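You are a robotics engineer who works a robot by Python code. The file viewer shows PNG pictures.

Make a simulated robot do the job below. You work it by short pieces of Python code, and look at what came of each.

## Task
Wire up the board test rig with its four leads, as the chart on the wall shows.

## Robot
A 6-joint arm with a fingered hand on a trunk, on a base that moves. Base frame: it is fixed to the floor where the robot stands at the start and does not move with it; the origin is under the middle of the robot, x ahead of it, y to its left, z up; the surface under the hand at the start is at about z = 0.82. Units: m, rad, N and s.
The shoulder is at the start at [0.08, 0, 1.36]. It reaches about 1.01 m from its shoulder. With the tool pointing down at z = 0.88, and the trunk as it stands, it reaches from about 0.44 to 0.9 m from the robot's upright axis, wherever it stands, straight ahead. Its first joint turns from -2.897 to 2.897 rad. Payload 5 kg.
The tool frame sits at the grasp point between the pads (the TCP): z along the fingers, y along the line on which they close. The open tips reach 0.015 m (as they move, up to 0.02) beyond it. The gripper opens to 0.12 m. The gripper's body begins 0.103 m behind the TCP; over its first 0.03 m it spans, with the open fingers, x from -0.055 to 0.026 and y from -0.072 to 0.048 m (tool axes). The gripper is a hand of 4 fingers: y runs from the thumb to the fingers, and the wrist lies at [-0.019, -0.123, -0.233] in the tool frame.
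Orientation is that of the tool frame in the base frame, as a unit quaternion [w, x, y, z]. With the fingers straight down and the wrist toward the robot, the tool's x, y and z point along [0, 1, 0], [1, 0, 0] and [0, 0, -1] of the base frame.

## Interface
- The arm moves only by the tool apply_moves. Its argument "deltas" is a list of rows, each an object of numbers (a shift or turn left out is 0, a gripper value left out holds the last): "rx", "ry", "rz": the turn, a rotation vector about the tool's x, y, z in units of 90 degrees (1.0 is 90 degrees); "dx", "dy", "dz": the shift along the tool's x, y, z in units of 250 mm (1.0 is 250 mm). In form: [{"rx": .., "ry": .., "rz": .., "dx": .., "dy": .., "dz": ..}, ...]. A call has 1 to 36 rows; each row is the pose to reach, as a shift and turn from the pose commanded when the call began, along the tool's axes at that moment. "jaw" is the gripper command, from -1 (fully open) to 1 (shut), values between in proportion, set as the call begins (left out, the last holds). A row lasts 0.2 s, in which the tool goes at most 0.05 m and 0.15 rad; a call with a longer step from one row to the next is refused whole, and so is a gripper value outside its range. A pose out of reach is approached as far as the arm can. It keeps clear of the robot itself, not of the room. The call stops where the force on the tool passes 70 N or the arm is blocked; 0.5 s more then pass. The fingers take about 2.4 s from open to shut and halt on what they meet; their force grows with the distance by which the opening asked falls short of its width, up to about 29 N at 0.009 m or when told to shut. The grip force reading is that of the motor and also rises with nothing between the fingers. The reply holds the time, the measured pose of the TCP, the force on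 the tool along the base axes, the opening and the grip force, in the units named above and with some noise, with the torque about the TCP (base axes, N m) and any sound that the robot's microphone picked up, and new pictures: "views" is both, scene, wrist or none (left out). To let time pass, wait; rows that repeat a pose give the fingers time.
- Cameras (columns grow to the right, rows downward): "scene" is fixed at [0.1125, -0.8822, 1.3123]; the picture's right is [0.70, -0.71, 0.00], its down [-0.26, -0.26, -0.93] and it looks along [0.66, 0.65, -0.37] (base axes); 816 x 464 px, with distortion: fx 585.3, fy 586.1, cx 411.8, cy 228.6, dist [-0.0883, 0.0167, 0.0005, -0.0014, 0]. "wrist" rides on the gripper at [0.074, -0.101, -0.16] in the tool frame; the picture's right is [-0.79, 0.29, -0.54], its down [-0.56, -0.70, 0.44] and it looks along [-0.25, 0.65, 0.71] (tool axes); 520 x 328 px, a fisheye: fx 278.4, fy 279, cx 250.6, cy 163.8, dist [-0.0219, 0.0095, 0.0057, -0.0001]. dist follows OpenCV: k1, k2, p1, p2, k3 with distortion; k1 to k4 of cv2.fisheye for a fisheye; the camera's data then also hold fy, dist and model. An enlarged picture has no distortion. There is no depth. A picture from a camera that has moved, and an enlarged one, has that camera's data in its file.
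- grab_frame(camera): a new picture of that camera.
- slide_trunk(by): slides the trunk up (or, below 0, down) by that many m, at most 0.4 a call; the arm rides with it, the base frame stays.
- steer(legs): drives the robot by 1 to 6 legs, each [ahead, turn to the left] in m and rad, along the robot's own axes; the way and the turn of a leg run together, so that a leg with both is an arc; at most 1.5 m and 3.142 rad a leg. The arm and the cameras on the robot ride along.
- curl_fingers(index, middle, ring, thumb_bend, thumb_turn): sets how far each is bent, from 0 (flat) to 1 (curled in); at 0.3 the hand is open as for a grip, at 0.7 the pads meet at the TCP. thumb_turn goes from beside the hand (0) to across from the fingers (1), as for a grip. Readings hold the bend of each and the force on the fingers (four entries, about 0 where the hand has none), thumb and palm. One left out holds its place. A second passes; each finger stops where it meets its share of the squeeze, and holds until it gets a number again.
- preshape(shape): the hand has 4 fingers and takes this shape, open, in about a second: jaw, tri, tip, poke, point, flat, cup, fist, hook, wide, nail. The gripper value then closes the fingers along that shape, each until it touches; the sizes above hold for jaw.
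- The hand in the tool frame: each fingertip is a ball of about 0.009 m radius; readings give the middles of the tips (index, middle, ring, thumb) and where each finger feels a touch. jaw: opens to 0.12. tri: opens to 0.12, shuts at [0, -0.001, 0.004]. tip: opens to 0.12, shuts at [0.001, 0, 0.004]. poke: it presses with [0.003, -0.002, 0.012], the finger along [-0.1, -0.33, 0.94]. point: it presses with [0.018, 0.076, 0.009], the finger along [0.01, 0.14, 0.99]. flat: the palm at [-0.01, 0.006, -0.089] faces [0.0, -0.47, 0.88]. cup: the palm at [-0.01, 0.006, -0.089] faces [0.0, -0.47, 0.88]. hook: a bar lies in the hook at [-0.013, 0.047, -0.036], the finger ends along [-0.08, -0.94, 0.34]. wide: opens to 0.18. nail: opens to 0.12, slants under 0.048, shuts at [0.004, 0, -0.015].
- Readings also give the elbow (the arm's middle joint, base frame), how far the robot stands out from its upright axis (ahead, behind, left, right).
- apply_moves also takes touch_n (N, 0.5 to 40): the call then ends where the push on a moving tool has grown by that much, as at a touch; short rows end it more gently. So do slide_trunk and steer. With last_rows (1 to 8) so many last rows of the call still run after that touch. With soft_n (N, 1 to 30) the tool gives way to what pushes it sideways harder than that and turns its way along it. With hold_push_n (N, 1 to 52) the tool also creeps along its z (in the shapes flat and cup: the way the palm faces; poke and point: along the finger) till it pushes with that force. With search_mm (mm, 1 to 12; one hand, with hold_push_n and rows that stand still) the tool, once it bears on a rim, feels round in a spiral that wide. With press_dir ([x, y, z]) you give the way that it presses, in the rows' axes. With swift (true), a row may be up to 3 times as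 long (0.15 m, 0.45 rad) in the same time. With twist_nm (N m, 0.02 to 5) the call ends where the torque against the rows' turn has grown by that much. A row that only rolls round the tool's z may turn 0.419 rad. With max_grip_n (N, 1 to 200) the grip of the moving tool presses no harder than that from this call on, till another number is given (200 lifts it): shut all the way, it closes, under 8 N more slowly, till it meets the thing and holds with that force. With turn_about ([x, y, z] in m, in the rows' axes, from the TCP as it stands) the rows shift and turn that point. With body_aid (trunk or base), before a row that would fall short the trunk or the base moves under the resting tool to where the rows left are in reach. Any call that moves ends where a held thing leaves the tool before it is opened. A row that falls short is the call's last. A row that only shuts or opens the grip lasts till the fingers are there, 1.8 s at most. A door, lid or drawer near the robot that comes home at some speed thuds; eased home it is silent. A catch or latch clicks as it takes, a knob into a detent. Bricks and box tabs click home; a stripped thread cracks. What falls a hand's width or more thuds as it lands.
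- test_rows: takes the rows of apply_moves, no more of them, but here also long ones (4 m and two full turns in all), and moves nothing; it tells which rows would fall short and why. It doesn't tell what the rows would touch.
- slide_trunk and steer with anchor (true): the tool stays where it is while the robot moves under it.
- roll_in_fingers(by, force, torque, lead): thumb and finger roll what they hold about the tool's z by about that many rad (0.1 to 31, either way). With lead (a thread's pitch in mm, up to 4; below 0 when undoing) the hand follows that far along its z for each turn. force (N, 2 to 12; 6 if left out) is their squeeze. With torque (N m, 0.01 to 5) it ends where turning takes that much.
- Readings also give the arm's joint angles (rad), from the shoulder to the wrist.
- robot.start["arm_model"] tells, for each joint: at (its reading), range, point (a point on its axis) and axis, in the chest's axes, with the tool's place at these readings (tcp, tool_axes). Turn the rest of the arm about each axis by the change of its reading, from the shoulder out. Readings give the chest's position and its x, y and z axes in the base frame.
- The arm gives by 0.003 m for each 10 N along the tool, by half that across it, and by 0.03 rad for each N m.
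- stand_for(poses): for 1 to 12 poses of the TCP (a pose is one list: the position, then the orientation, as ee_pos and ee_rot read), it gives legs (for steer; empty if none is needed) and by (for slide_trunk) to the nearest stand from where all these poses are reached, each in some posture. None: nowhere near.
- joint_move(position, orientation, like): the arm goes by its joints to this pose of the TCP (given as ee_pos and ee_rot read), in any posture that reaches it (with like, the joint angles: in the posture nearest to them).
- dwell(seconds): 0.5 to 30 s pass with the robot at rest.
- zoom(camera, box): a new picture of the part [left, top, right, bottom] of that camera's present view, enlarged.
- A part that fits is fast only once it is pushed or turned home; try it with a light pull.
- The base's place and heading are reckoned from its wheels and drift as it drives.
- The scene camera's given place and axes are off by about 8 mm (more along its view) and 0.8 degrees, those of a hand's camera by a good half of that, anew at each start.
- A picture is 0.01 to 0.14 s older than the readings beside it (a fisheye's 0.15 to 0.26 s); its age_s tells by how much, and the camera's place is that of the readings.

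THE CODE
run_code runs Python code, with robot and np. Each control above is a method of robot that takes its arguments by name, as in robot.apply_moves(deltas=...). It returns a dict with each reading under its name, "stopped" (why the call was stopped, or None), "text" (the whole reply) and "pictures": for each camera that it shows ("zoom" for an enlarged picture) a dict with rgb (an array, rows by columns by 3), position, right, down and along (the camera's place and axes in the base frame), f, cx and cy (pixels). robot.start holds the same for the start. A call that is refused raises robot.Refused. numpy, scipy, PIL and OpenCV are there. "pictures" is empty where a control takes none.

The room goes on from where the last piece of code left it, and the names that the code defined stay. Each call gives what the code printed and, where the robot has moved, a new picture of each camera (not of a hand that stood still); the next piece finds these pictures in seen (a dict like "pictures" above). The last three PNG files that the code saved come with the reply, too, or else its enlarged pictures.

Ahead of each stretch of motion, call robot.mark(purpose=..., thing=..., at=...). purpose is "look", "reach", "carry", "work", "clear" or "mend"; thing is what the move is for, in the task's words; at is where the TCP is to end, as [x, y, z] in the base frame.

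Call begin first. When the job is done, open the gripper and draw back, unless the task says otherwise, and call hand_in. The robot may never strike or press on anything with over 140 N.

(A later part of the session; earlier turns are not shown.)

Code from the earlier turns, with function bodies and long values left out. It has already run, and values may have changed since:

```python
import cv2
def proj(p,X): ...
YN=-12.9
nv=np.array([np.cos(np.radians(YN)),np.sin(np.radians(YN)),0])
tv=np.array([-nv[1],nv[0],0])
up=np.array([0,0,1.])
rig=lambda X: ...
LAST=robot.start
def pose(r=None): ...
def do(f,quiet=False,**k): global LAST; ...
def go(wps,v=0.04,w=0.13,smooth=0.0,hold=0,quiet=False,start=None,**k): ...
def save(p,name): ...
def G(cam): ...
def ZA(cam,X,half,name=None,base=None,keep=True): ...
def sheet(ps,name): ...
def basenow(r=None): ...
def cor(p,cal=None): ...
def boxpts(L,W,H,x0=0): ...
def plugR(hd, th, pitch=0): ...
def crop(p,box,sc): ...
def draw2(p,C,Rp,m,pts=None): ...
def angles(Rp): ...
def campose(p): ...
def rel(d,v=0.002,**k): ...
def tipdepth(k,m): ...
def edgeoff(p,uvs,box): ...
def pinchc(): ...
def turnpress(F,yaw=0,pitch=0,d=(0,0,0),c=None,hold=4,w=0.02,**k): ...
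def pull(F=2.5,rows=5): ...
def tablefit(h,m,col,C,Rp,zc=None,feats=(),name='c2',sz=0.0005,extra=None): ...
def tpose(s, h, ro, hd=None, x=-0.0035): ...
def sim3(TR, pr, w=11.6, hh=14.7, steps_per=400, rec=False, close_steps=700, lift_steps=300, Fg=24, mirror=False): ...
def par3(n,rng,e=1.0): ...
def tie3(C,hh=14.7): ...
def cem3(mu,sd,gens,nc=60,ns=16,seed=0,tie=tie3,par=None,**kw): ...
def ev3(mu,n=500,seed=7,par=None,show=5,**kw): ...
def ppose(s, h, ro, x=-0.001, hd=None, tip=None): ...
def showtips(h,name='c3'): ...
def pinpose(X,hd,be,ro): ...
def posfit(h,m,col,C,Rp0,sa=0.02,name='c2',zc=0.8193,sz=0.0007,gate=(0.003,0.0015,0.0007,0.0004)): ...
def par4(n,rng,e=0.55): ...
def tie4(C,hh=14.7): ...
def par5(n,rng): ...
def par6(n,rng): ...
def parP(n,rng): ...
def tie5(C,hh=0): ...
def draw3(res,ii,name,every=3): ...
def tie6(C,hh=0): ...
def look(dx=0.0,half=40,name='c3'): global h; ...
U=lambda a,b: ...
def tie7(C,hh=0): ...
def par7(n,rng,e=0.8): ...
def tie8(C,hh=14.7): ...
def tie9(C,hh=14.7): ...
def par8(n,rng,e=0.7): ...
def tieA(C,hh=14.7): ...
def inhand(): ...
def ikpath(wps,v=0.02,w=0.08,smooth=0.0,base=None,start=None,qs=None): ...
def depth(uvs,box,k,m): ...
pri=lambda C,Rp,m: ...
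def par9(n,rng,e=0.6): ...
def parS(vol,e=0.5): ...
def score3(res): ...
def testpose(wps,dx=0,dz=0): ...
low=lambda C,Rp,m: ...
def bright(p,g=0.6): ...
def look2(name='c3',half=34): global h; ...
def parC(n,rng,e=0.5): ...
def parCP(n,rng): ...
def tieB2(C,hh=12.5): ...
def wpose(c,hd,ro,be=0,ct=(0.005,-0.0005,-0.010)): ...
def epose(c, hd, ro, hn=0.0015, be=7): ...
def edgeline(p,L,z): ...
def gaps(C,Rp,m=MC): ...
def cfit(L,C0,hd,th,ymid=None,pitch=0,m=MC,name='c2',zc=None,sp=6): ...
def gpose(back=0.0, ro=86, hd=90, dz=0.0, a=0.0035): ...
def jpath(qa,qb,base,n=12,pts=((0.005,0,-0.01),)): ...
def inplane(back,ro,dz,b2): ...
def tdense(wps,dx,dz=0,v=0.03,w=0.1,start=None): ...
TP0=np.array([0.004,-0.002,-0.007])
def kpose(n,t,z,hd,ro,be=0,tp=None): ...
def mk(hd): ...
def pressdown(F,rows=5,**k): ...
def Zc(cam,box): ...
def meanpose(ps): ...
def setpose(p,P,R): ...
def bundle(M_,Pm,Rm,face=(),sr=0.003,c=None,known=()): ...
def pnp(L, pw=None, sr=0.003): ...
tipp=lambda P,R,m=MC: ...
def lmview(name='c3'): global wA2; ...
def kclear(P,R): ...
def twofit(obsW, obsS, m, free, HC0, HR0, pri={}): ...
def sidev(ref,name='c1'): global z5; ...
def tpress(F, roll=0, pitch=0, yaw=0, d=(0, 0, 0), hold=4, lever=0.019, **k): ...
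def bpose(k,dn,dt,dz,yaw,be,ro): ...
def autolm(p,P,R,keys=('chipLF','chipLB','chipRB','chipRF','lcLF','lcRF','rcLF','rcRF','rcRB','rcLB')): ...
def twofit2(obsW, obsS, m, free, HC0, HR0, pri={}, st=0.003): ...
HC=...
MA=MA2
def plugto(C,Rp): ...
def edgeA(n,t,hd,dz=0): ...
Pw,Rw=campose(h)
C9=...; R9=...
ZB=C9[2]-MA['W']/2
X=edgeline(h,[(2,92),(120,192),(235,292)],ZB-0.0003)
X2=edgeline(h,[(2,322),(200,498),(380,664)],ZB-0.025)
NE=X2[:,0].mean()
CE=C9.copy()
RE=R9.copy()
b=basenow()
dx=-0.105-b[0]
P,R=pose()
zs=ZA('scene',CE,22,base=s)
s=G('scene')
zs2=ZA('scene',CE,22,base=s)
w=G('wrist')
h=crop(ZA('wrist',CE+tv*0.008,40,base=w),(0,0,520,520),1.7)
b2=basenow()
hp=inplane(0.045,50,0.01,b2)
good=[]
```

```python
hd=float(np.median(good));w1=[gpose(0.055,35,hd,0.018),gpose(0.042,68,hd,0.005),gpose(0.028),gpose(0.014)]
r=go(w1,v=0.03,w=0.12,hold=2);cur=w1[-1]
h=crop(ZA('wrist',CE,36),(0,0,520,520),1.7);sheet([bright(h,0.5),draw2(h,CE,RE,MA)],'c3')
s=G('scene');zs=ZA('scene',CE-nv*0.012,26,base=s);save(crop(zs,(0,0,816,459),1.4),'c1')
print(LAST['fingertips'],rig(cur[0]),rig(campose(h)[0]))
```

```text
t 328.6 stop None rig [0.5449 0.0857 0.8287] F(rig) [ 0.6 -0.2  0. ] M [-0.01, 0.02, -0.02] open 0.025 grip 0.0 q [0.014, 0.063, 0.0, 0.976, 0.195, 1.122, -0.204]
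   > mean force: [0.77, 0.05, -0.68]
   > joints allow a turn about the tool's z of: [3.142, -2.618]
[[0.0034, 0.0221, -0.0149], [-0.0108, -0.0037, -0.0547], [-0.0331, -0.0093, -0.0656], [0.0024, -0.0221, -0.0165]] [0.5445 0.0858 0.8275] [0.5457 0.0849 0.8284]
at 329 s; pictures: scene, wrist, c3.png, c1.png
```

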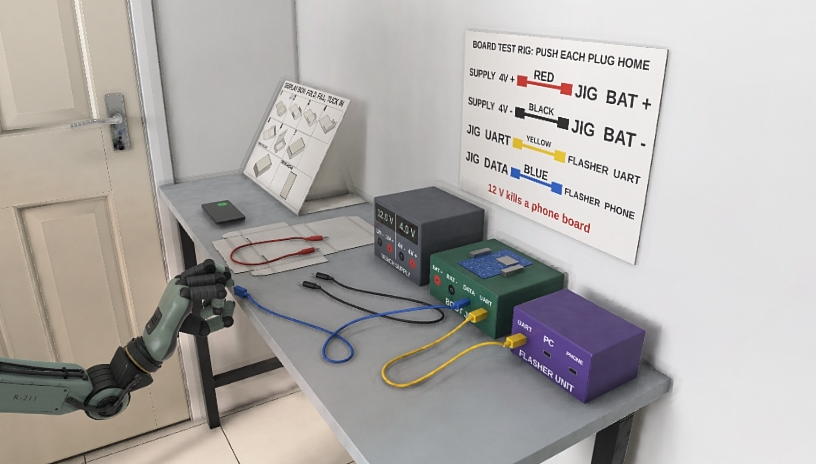

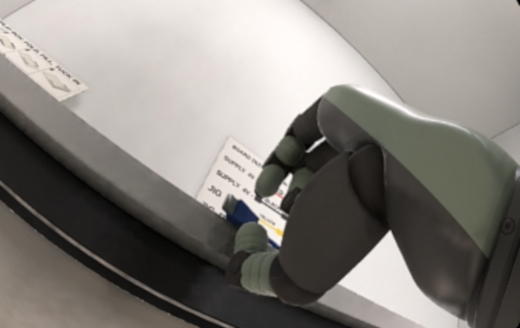

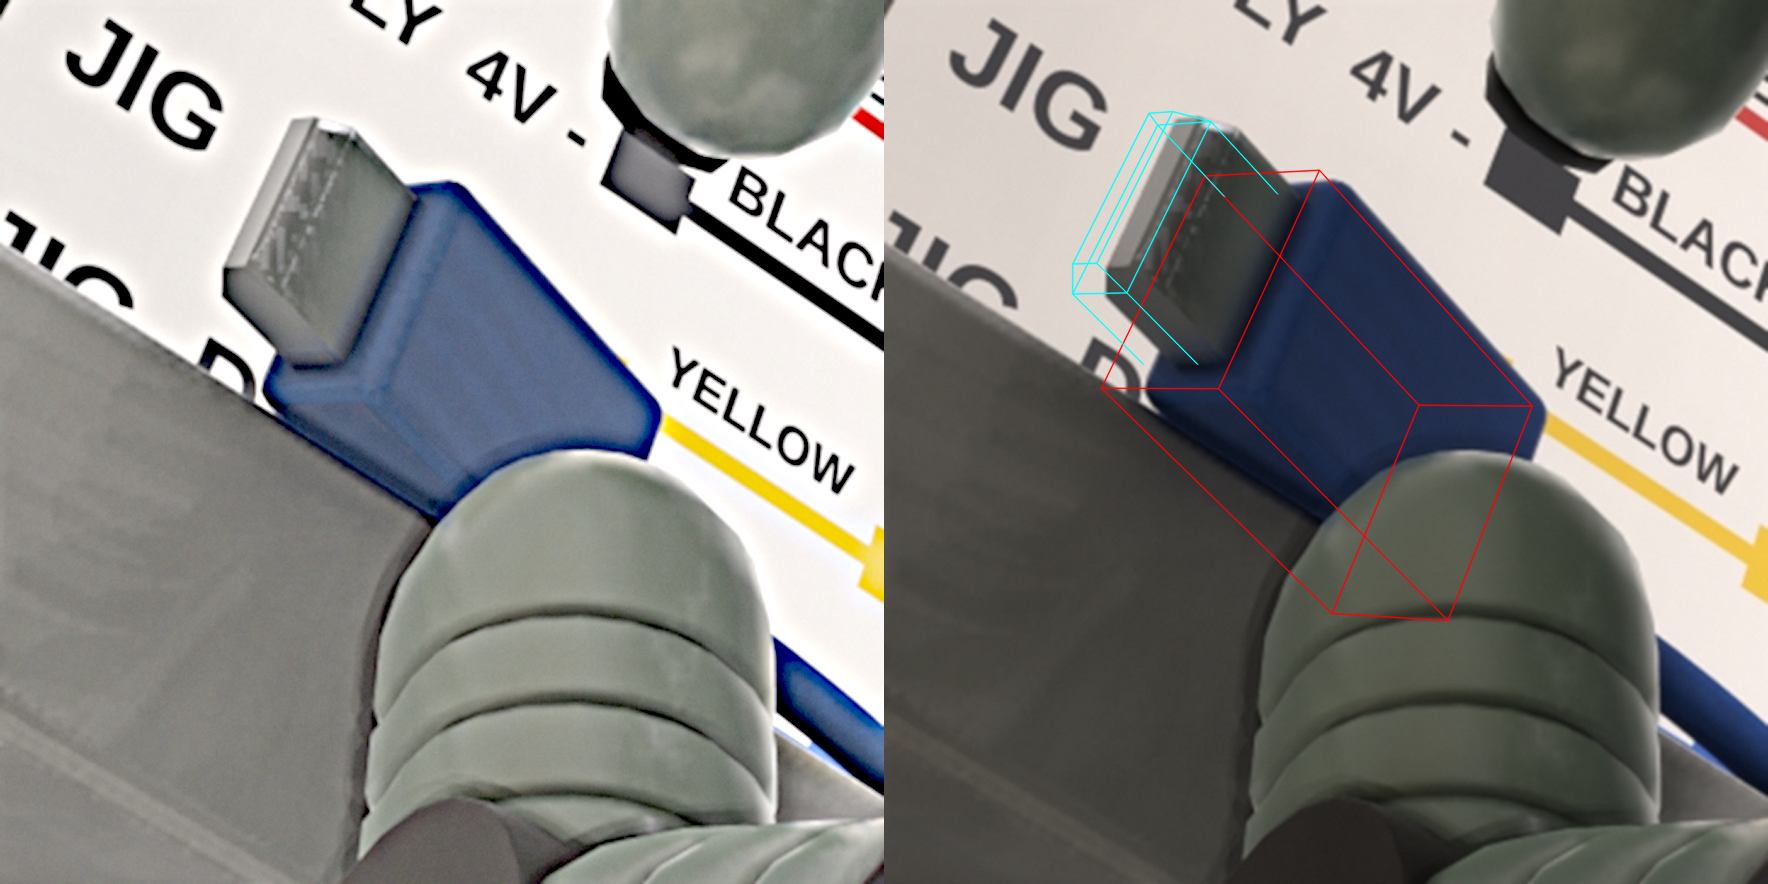

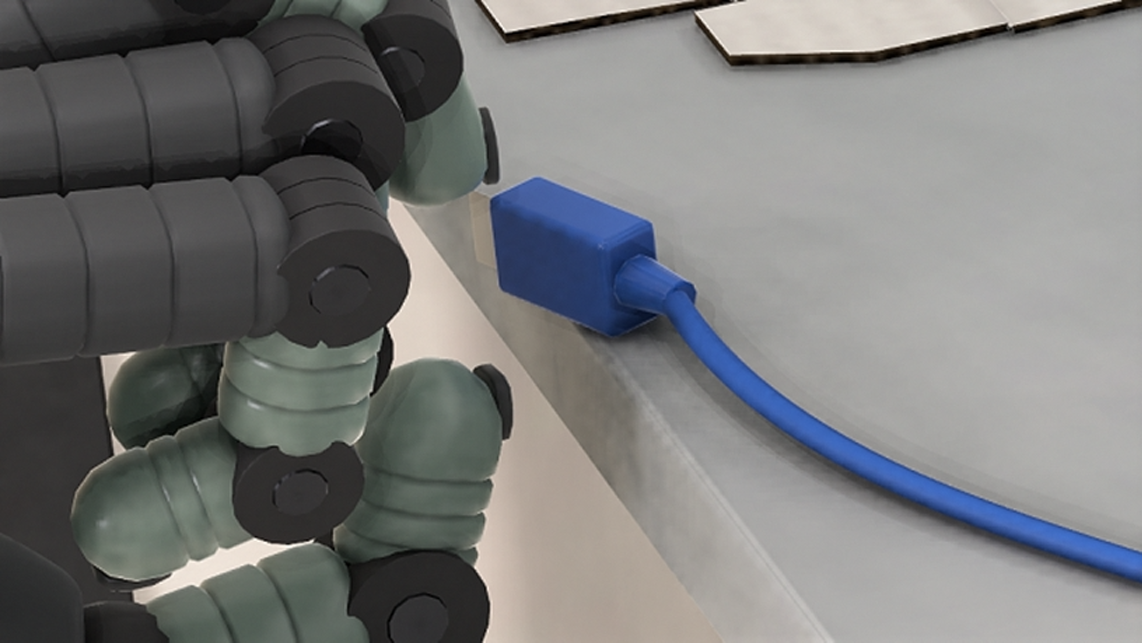

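```python
Pw,Rw=campose(h);P,R=pose()
z2=crop(zs,(0,0,816,459),1.4)
LW=[('c',(1,1,-1),(455,184),0.0003),('c',(1,-1,-1),(372,388),0.0003),('c',(1,-1,1),(267,385),0.0003),('c',(-1,1,-1),(659,411),0.0003),('sh',(1,-1),(355,132),0.0003),('sh',(-1,1),(224,297),0.0003),('tip',(-1,1),(225,268),0.0003),('tip',(1,1),(295,119),0.0003)]
LS=[('c',(1,1,1),(540,178),0.0004),('c',(1,1,-1),(492,198),0.0004),('c',(1,-1,-1),(500,288),0.0004),('c',(-1,-1,-1),(614,335),0.0004),('c',(-1,1,1),(652,223),0.0004),('c',(-1,1,-1),(606,248),0.0004)]
hc,hr,_,shf=twofit2([(h,Pw,Rw,LW)],[(z2,P,R,LS)],MA,[],Rw.T@(CE-Pw),Rw.T@RE,st=0.002)
print('plug in tool',(hc*1000).round(1),angles(R@hr),rig(P+R@hc))
pc=cor(z2);im=draw2(z2,P+shf+R@hc,R@hr,MA)['rgb']
for f_,r_ in zip(np.array(LAST['fingertips'])[[0,3]],(0.0082,0.0095)):
    X=P+shf+R@f_;u,v=proj(pc,X);cv2.circle(im,(int(u),int(v)),int(r_*pc['f']/np.linalg.norm(X-pc['position'])),(255,255,0),1)
    print('tip in plug',(hr.T@(f_-hc)*1000).round(1))
save(dict(rgb=im),'c1');print('px/mm',pc['f']/np.linalg.norm(CE-pc['position'])/1000,rig(pc['right']),rig(pc['down']))
save(draw2(h,Pw+Rw@hc,Rw@hr,MA),'c3')
```

```text
{} sd [0.52 0.84 1.26] [1.  0.6 0.5] shift [-0.3 -1.2 -2.7] res [ 0.6  0.1 -0.1 -0.3 -0.7  1.1 -0.1 -0.1  0.2 -1.   0.1  0.2 -0.  -0.1 -0.1  0.2 -0.3 -0.6 -0.1  0.1  0.3  0.1  0.   0.7  0.2  0.2 -0.2 -0.7 -0.3
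 -0.5 -1.3]
plug in tool [2.7 1.8 7.3] yaw(rig) 112.8 pitch 0.7 left side up 89.2 [0.5523 0.0884 0.8299]
tip in plug [  9.   21.7 -18.9]
tip in plug [  9.3 -22.3 -23.4]
px/mm 6.516135243186992 [ 0.8423 -0.5389  0.0099] [-0.1907 -0.3152 -0.9297]
at 329 s; pictures: c1.png, c3.png
```

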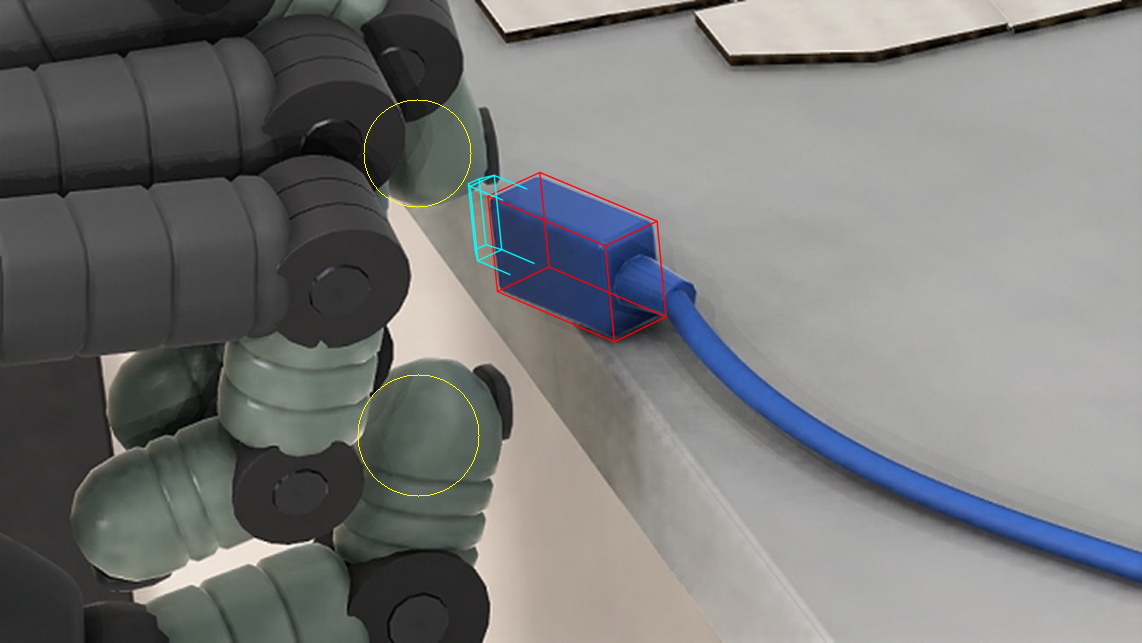

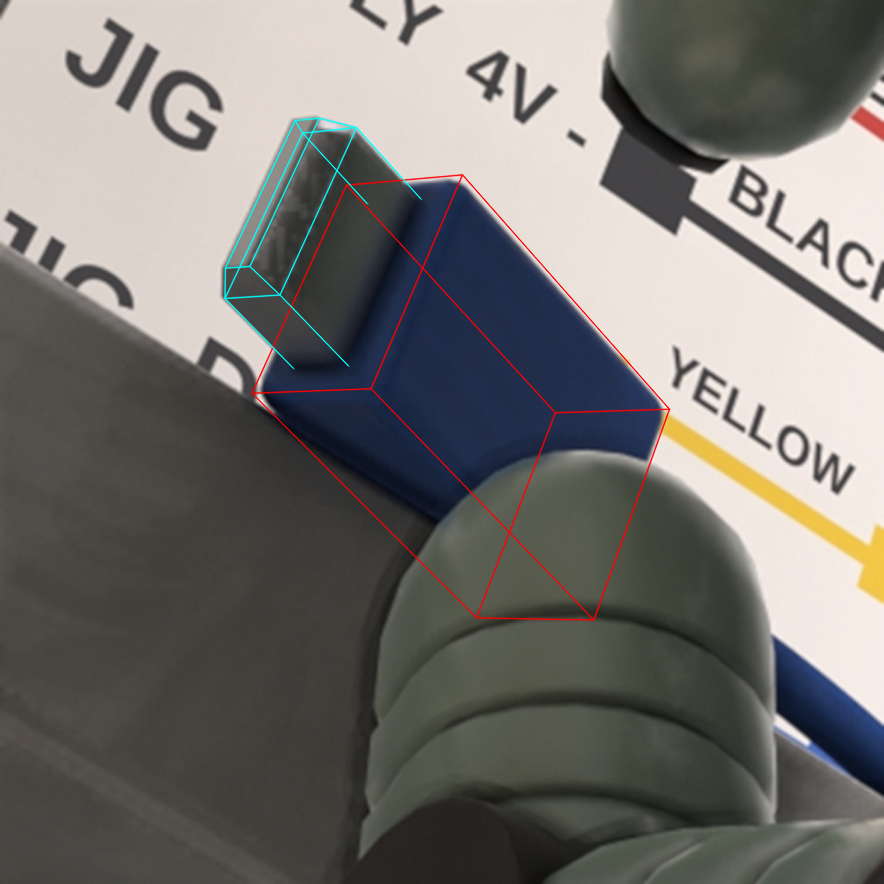

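```python
t1=(cur[0]+nv*0.0065+tv*0.001-up*0.0003,cur[1])
t2=(t1[0]+nv*0.009,cur[1])
r=go([t1],v=0.003,start=cur,touch_n=1.5)
if not r['stopped']: r=go([t2],v=0.0011,start=t1,touch_n=1.0,hold=1)
h=crop(ZA('wrist',CE,36),(0,0,520,520),1.7);save(bright(h,0.5),'c3')
s=G('scene');zs=ZA('scene',CE-nv*0.006,20,base=s);z2=crop(zs,(0,0,816,459),1.4);save(z2,'c1')
print(LAST['fingertips'],LAST['finger forces'],rig(campose(h)[0]))
```

```text
t 329.8 stop None rig [0.5514 0.0867 0.8266] F(rig) [-0.4 -0.7 -0.2] M [-0.01, -0.03, -0.02] open 0.025 grip 0.1 q [0.014, 0.082, 0.0, 0.948, 0.195, 1.131, -0.202]
   > joints allow a turn about the tool's z of: [3.142, -2.618]
t 331.9 stop stopped in row 8: the force on the tool changed by as much as was asked; the commanded pose now lies on the row's line, as far along as the tool got rig [0.557  0.0861 0.827 ] F(rig) [ 0.3 -0.1  0.3] M [0.0, 0.01, 0.02] open 0.0251 grip 0.0 q [0.017, 0.098, 0.0, 0.929, 0.192, 1.134, -0.197]
   > joints allow a turn about the tool's z of: [3.142, -2.618]
   > stopped in row 8: the force on the tool changed by as much as was asked; the commanded pose now lies on the row's line, as far along as the tool got
[[0.0034, 0.0221, -0.0149], [-0.0108, -0.0037, -0.0547], [-0.0331, -0.0093, -0.0656], [0.0021, -0.0218, -0.0172]] [0.0, 0.1, 0.0, 0.0, 0.2, 0.0] [0.557  0.0863 0.8272]
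at 332 s; pictures: scene, wrist, c3.png, c1.png
```

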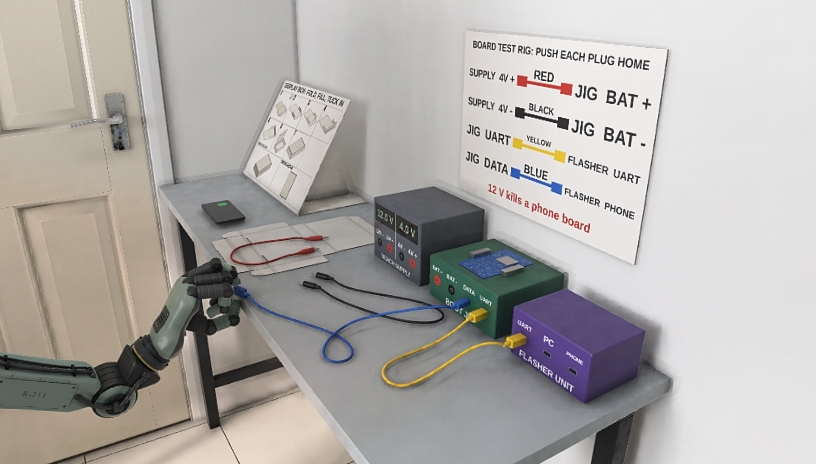

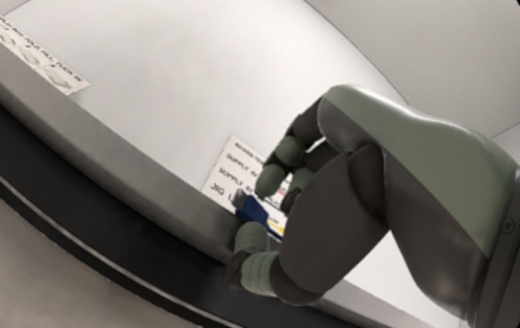

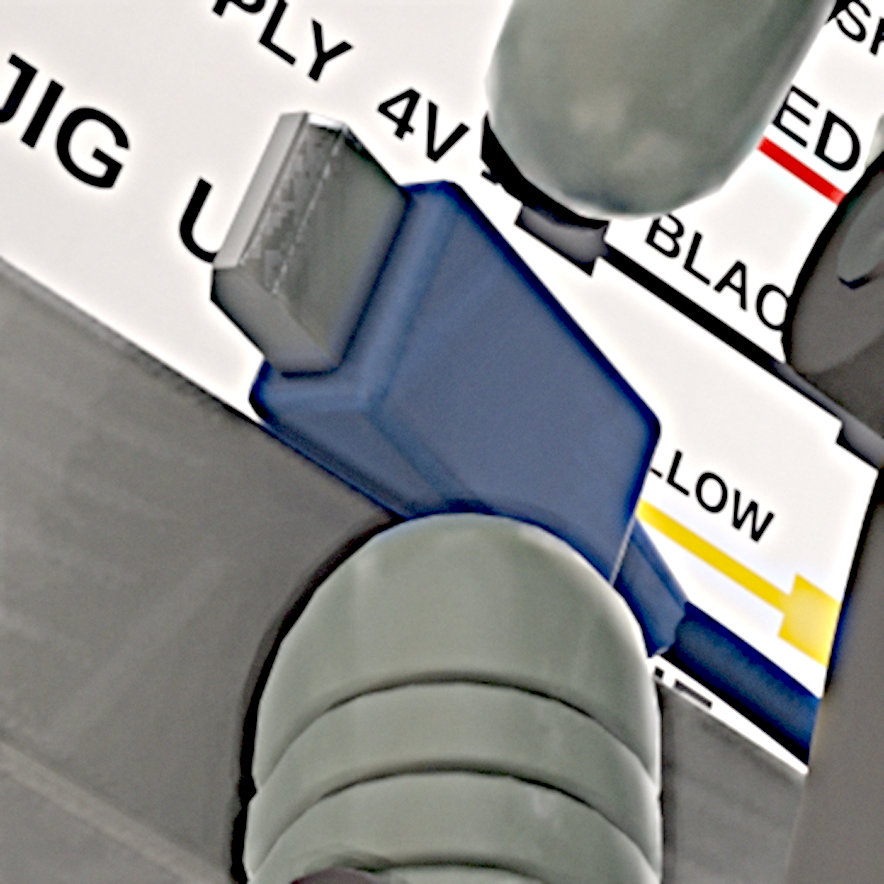

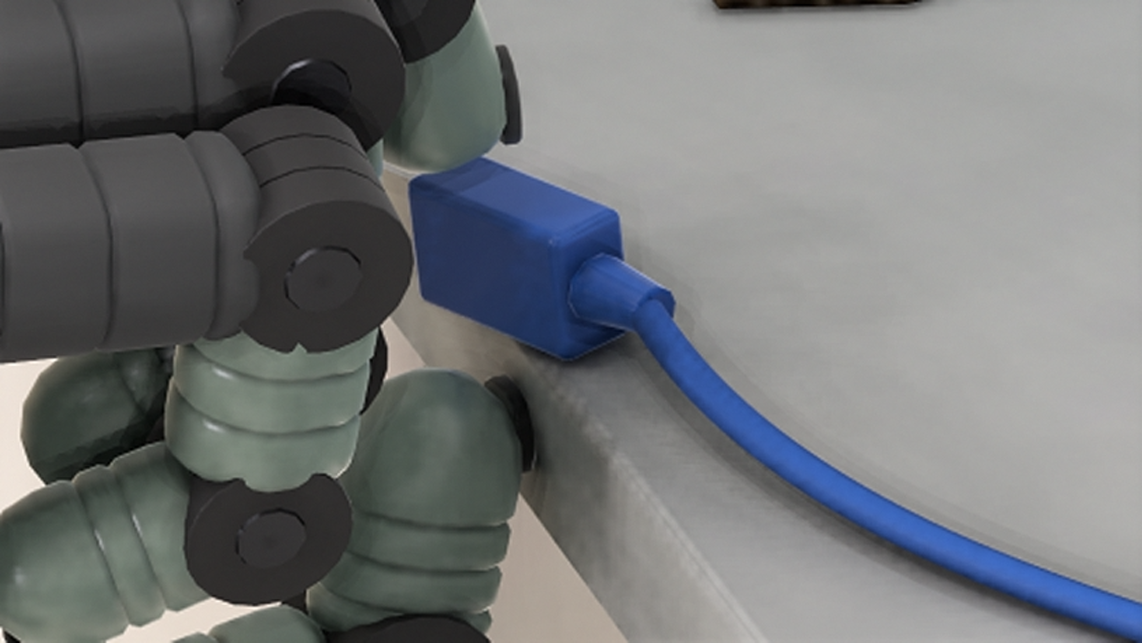

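```python
Pw,Rw=campose(h);P,R=pose()
LW=[('c',(1,1,-1),(452,185),0.0003),('c',(1,-1,-1),(370,405),0.0003),('c',(1,-1,1),(252,402),0.0003),('c',(-1,1,-1),(657,427),0.0003),('sh',(1,-1),(346,126),0.0003),('sh',(-1,1),(212,298),0.0003),('tip',(-1,1),(214,266),0.0003),('tip',(1,1),(284,116),0.0003)]
LS=[('c',(1,1,-1),(412,180),0.0004),('c',(1,-1,-1),(424,297),0.0004),('c',(-1,-1,-1),(567,358),0.0004),('c',(-1,1,1),(617,213),0.0004),('c',(-1,1,-1),(555,242),0.0004)]
hc,hr,_,shf=twofit2([(h,Pw,Rw,LW)],[(z2,P,R,LS)],MA,[],Rw.T@(CE-Pw),Rw.T@RE,st=0.002)
print('plug in tool',(hc*1000).round(1),angles(R@hr),rig(P+R@hc))
pc=cor(z2);im=draw2(z2,P+shf+R@hc,R@hr,MA)['rgb']
for f_,r_ in zip(np.array(LAST['fingertips'])[[0,3]],(0.0082,0.0095)):
    X=P+shf+R@f_;u,v=proj(pc,X);cv2.circle(im,(int(u),int(v)),int(1.1*r_*pc['f']/np.linalg.norm(X-pc['position'])),(255,255,0),1)
    print('tip in plug',(hr.T@(f_-hc)*1000).round(1))
save(dict(rgb=im),'c1');print('px/mm',pc['f']/np.linalg.norm(CE-pc['position'])/1000)
```

```text
{} sd [0.55 0.87 1.22] [1.  0.7 0.5] shift [-0.3 -0.6 -1.6] res [ 0.4  0.  -0.3 -1.4 -0.4  0.1  0.4  0.2  0.4 -0.5 -0.1  0.9 -0.2  0.8 -0.2 -0.  -0.5  0.  -0.5 -0.2  0.3  0.3  0.2 -0.1  0.5 -0.1 -0.2 -0.2 -0.8]
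plug in tool [ 1.8  1.5 -5. ] yaw(rig) 112.9 pitch 0.6 left side up 89.3 [0.5522 0.0879 0.8288]
tip in plug [ 5.  21.2 -7.2]
tip in plug [  5.4 -22.4 -12.6]
px/mm 8.420987742632251
at 332 s; pictures: c1.png
```

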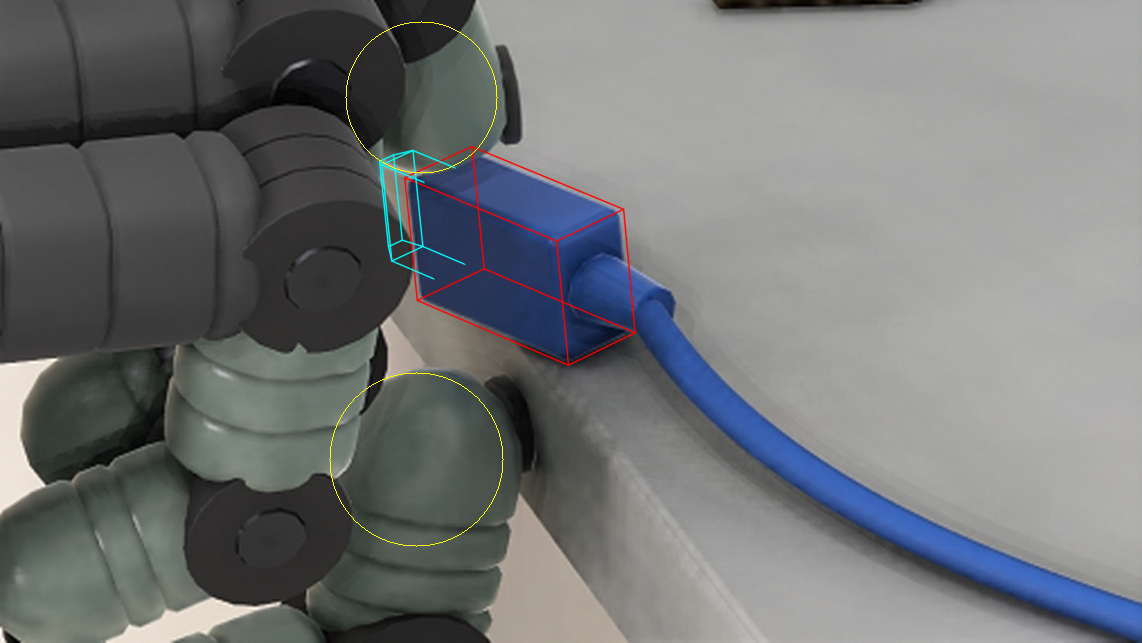

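```python
r=do(robot.apply_moves,deltas=[{}]*3,jaw=1,max_grip_n=3.5)
def both(X=None,hw=36,hs=20):
    global h,z2,zs
    X=pinchc() if X is None else X
    h=crop(ZA('wrist',X,hw),(0,0,520,520),1.7);save(h,'c3')
    s=G('scene');zs=ZA('scene',X,hs,base=s);z2=crop(zs,(0,0,816,459),1.4);save(z2,'c1')
    print(LAST['fingertips'][::3],LAST['finger forces'],LAST.get('touch'))
both(CE-nv*0.003)
```

```text
t 333.8 stop None rig [0.557  0.0861 0.8269] F(rig) [ 0.  -0.5  0.1] M [0.01, -0.05, -0.01] open 0.0123 grip 3.9 q [0.017, 0.098, 0.0, 0.929, 0.192, 1.134, -0.197]
   > mean force: [-0.71, 0.16, -0.05]
   > touch: [[-0.0005, 0.0091, -0.009], -, -, [-0.0014, -0.0071, -0.0071]]
   > joints allow a turn about the tool's z of: [3.142, -2.618]
[[0.004, 0.0159, -0.0156], [0.0033, -0.0155, -0.0174]] [2.2, 0.1, 0.1, 0.0, 2.7, 0.1] [[-0.0005, 0.0091, -0.009], None, None, [-0.0014, -0.0071, -0.0071]]
at 334 s; pictures: scene, wrist, c3.png, c1.png
```

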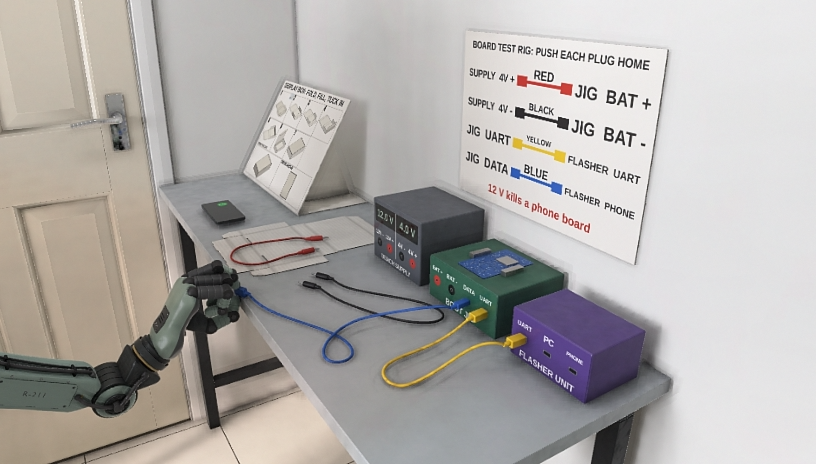

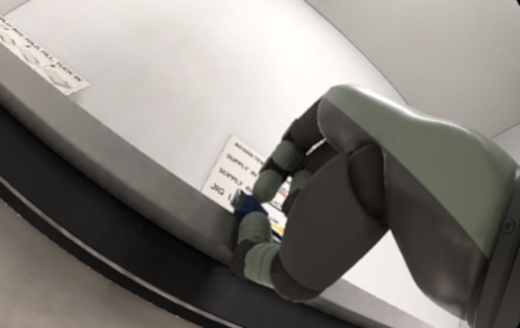

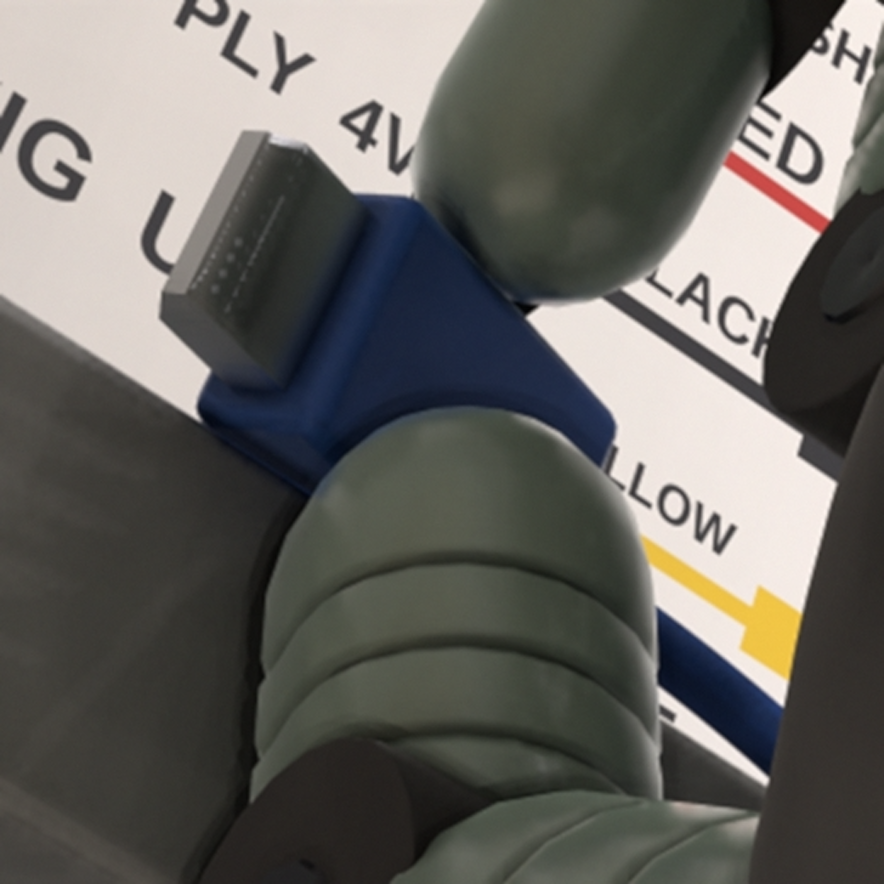

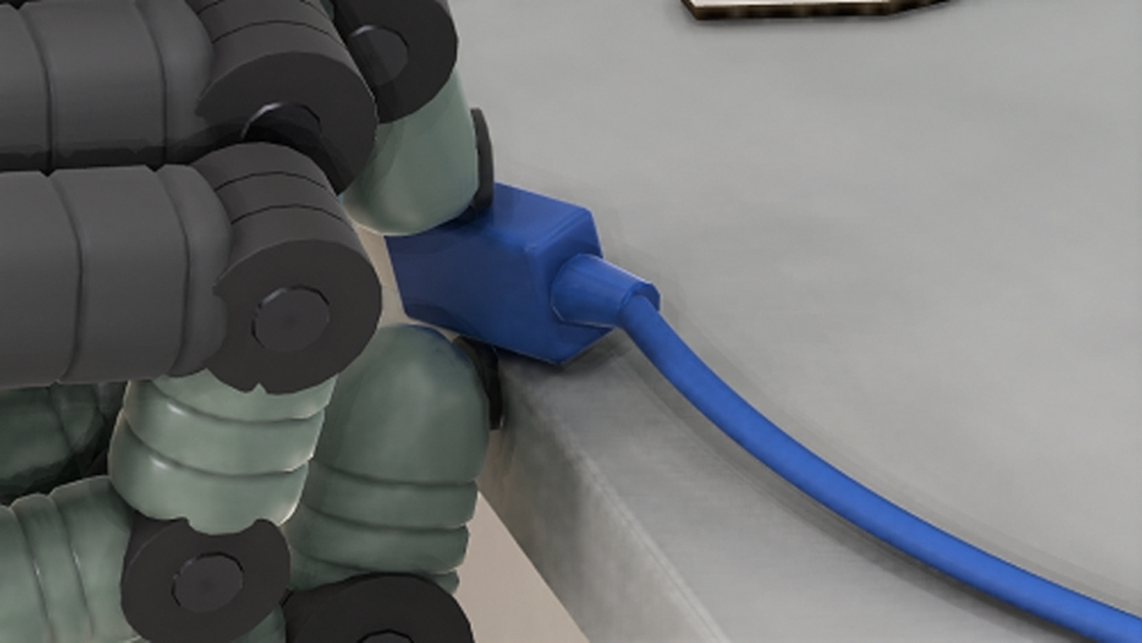

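```python
robot.mark(purpose='carry',thing='big blue plug',at=[float(x) for x in pose()[0]+up*0.004])
r=rel(up*0.004,v=0.001,hold=2,max_grip_n=5)
both(CE-nv*0.003+up*0.004)
```

```text
t 335.5 stop None rig [0.5566 0.0871 0.8317] F(rig) [0.3 0.1 0.2] M [0.03, 0.03, 0.0] open 0.0118 grip 5.1 q [0.017, 0.087, 0.0, 0.958, 0.194, 1.115, -0.202]
   > mean force: [-0.37, 0.04, 0.1]
   > touch: [[-0.0001, 0.0081, -0.0087], -, -, [-0.0003, -0.0083, -0.0073]]
   > joints allow a turn about the tool's z of: [3.142, -2.618]
[[0.005, 0.0147, -0.0149], [0.0033, -0.0155, -0.0174]] [2.9, 0.0, 0.0, 0.0, 3.1, 0.0] [[-0.0001, 0.0081, -0.0087], None, None, [-0.0003, -0.0083, -0.0073]]
at 336 s; pictures: scene, wrist, c3.png, c1.png
```

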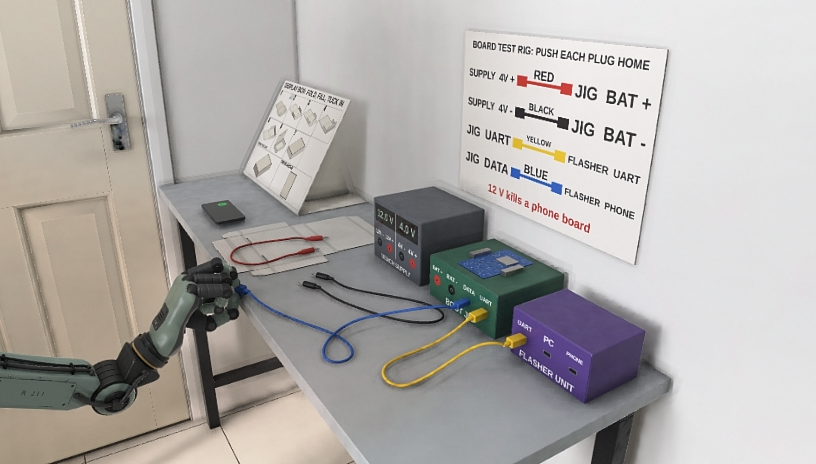

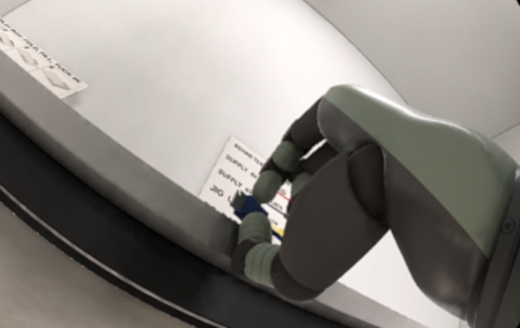

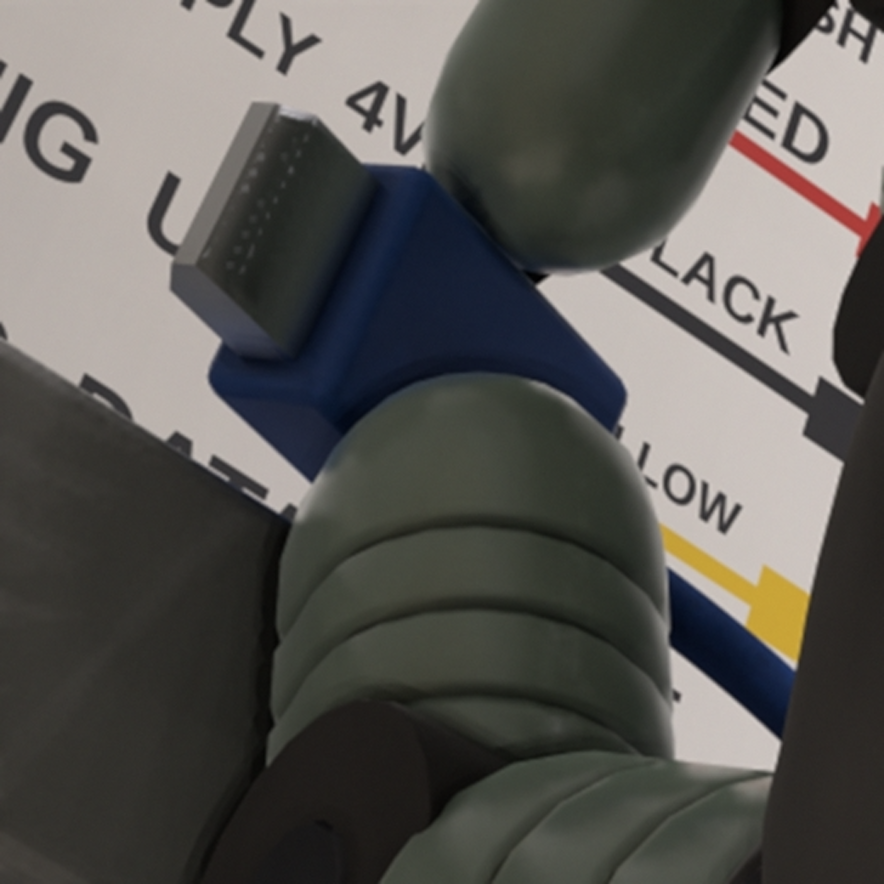

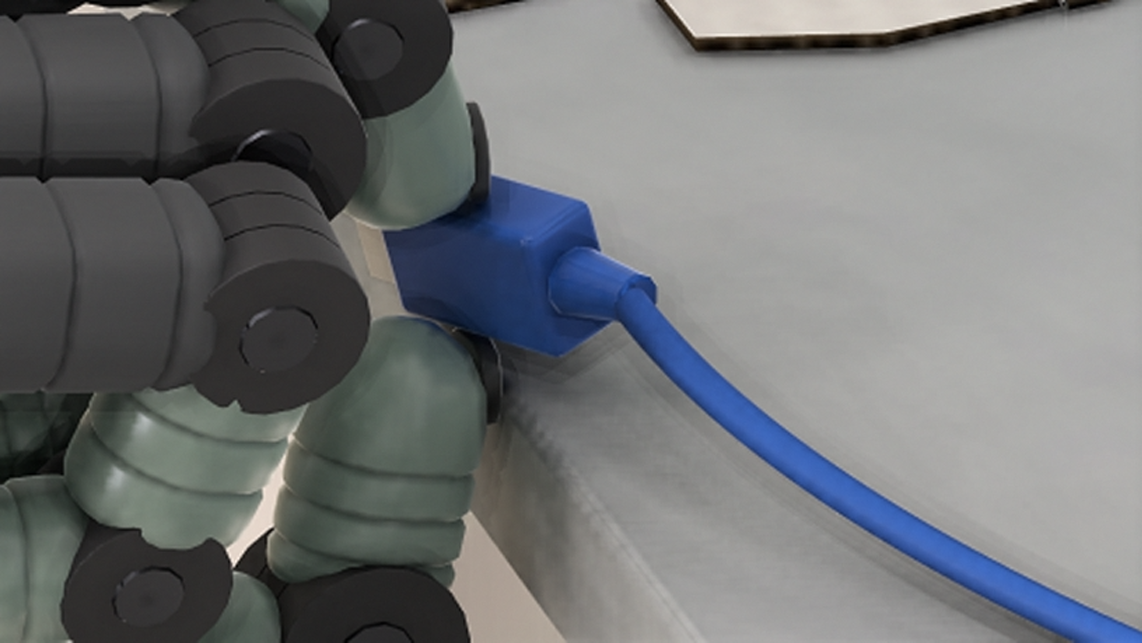

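```python
P,R=pose();k0=rig(P+R@TP0);print(k0)
b2=basenow()
def mk(hd): return [kpose(k0[0]-0.003,k0[1],k0[2]+0.013,92,85),kpose(k0[0]-0.002,k0[1],0.864,hd,70),kpose(k0[0]+0.010,k0[1],0.866,hd,35),kpose(0.578,k0[1]-0.002,0.842,99,2,7)]
good=[]
for hd in np.arange(96.4,99.5,0.3):
    n_,t_=tdense(mk(hd),0,v=0.012,w=0.11)
    if 'every' in t_: good.append(hd)
print(n_,good)
if len(good)>=2:
    w1=mk(float(np.median(good)));robot.mark(purpose='carry',thing='big blue plug',at=[float(x) for x in w1[-1][0]])
    r=go(w1,v=0.012,w=0.11,hold=2);cur=w1[-1]
    both(pinchc()-up*0.007+pose()[1][:,0]*0.004,36,20)
```

```text
[0.5495 0.091  0.8302]
17 [np.float64(97.0), np.float64(97.3), np.float64(97.6)]
t 339.4 stop None rig [0.581  0.0866 0.8338] F(rig) [ 0.6 -0.5 -0.7] M [0.03, -0.01, 0.01] open 0.0112 grip 4.7 q [0.178, 0.305, 0.0, 1.686, 0.173, -1.319, -0.049]
   > mean force: [0.18, 0.09, 0.14]
   > touch: [[0.0011, 0.008, -0.0095], -, -, [0.0009, -0.0086, -0.0069]]
   > joints allow a turn about the tool's z of: [1.92, -2.094]
[[0.005, 0.0147, -0.0149], [0.0033, -0.0155, -0.0174]] [2.6, 0.0, 0.1, 0.0, 2.5, 0.0] [[0.0011, 0.008, -0.0095], None, None, [0.0009, -0.0086, -0.0069]]
at 339 s; pictures: scene, wrist, c3.png, c1.png
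```

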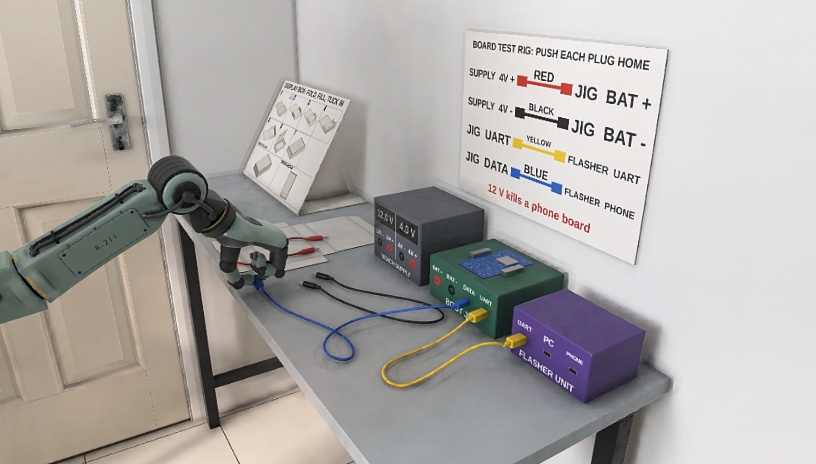

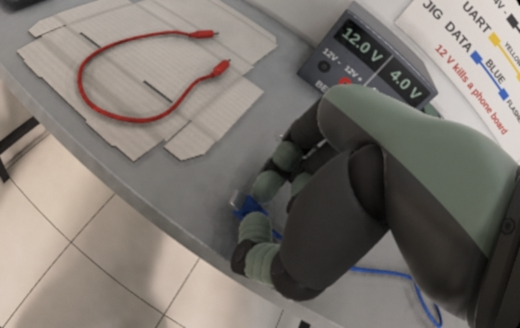

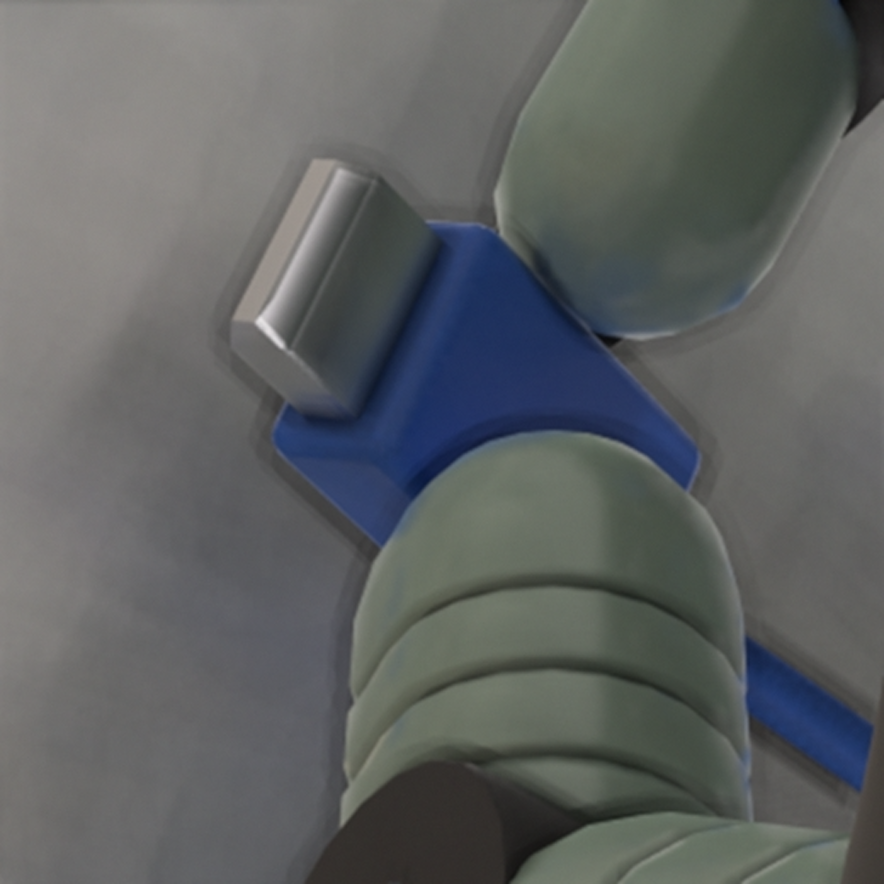

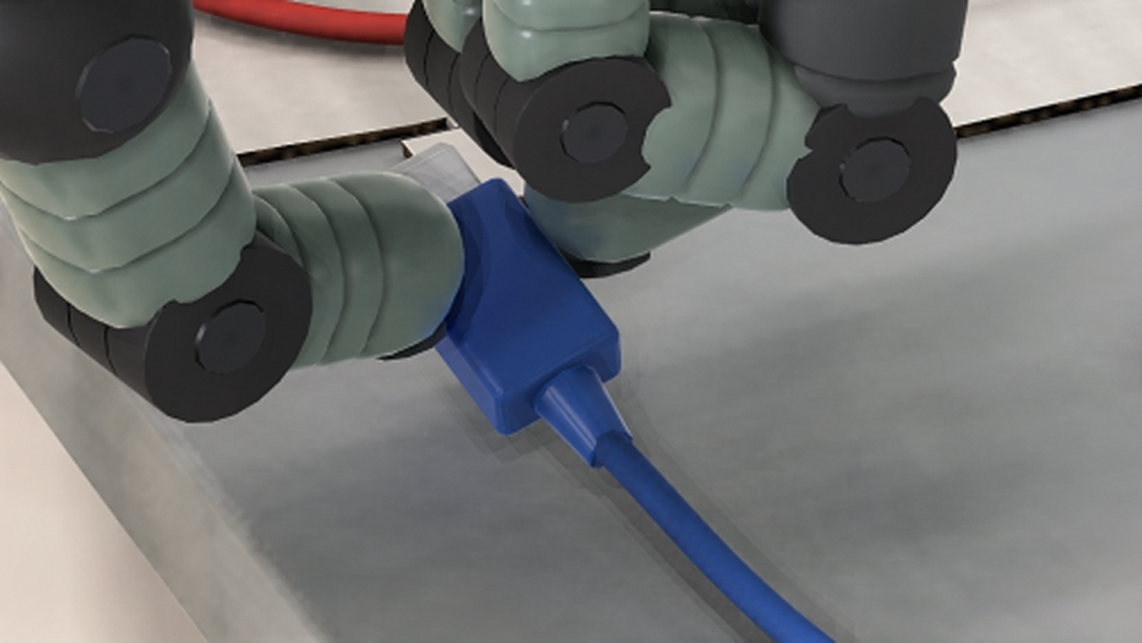

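```python
Pw,Rw=campose(h);P,R=pose()
LW=[('c',(1,1,-1),(487,228),0.0003),('c',(1,-1,-1),(390,462),0.0004),('c',(1,-1,1),(274,438),0.0003),('c',(-1,1,-1),(699,452),0.0003),('sh',(1,-1),(378,178),0.0003),('sh',(-1,1),(232,348),0.0003),('tip',(-1,1),(235,320),0.0003),('tip',(1,1),(314,160),0.0003),('sh',(-1,-1),(287,348),0.0003)]
LS=[('c',(1,1,-1),(500,181),0.0004),('c',(-1,1,-1),(617,335),0.0004),('c',(-1,1,1),(618,372),0.0004),('c',(-1,-1,-1),(503,397),0.0004),('c',(-1,-1,1),(505,433),0.0004),('boot',1,(613,452),0.0005)]
HC,HR,_,shf=twofit2([(h,Pw,Rw,LW)],[(z2,P,R,LS)],MA,[],np.array([0.003,0,-0.005]),Rw.T@plugR(YN+105,-88,30),st=0.0015)
inhand();print(angles(R@HR),rig(P+R@HC))
def tipsinplug():
    f=np.array(LAST['fingertips'])
    for i in (0,3):
        q_=HR.T@(f[i]-HC)*1000;t_=LAST.get('touch');t_=None if not t_ or t_[i] is None else (HR.T@(np.array(t_[i])-HC)*1000).round(1)
        print('ball',q_.round(1),'touch',t_)
tipsinplug()
print('lowest',((P+R@HC+boxpts(MA['L'],MA['W'],MA['H'])@(R@HR).T)[:,2].min()-ZB)*1000)
sheet([draw2(h,Pw+Rw@HC,Rw@HR,MA)],'c3')
```

```text
{} sd [0.5  0.75 1.07] [1.1 0.8 0.5] shift [-0.2  0.2  0. ] res [ 0.1  0.2 -0.7 -1.6  0.1  0.3 -0.1  0.1  0.2 -1.4  0.2  0.5 -0.4  0.3  0.1 -0.   0.4  1.2  0.1 -0.6  0.2 -0.4  0.3  0.2 -0.2  0.1 -0.1  0.9 -0.4
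 -0.2 -0.1  0.2  0. ]
HC [ 2.3  2.3 -3.3] in-hand yaw(left) 4.6 lean -22.8 alpha 78.8
yaw(rig) 104.9 pitch 29.8 left side up 13.3 [0.5828 0.0888 0.8374]
ball [ 6.1 14.5 -7.2] touch [ 0.9  6.9 -5. ]
ball [  7.7 -14.7 -15.5] touch [ 0.9 -9.9 -5.8]
lowest 5.129540650062547
at 339 s; pictures: c3.png
```

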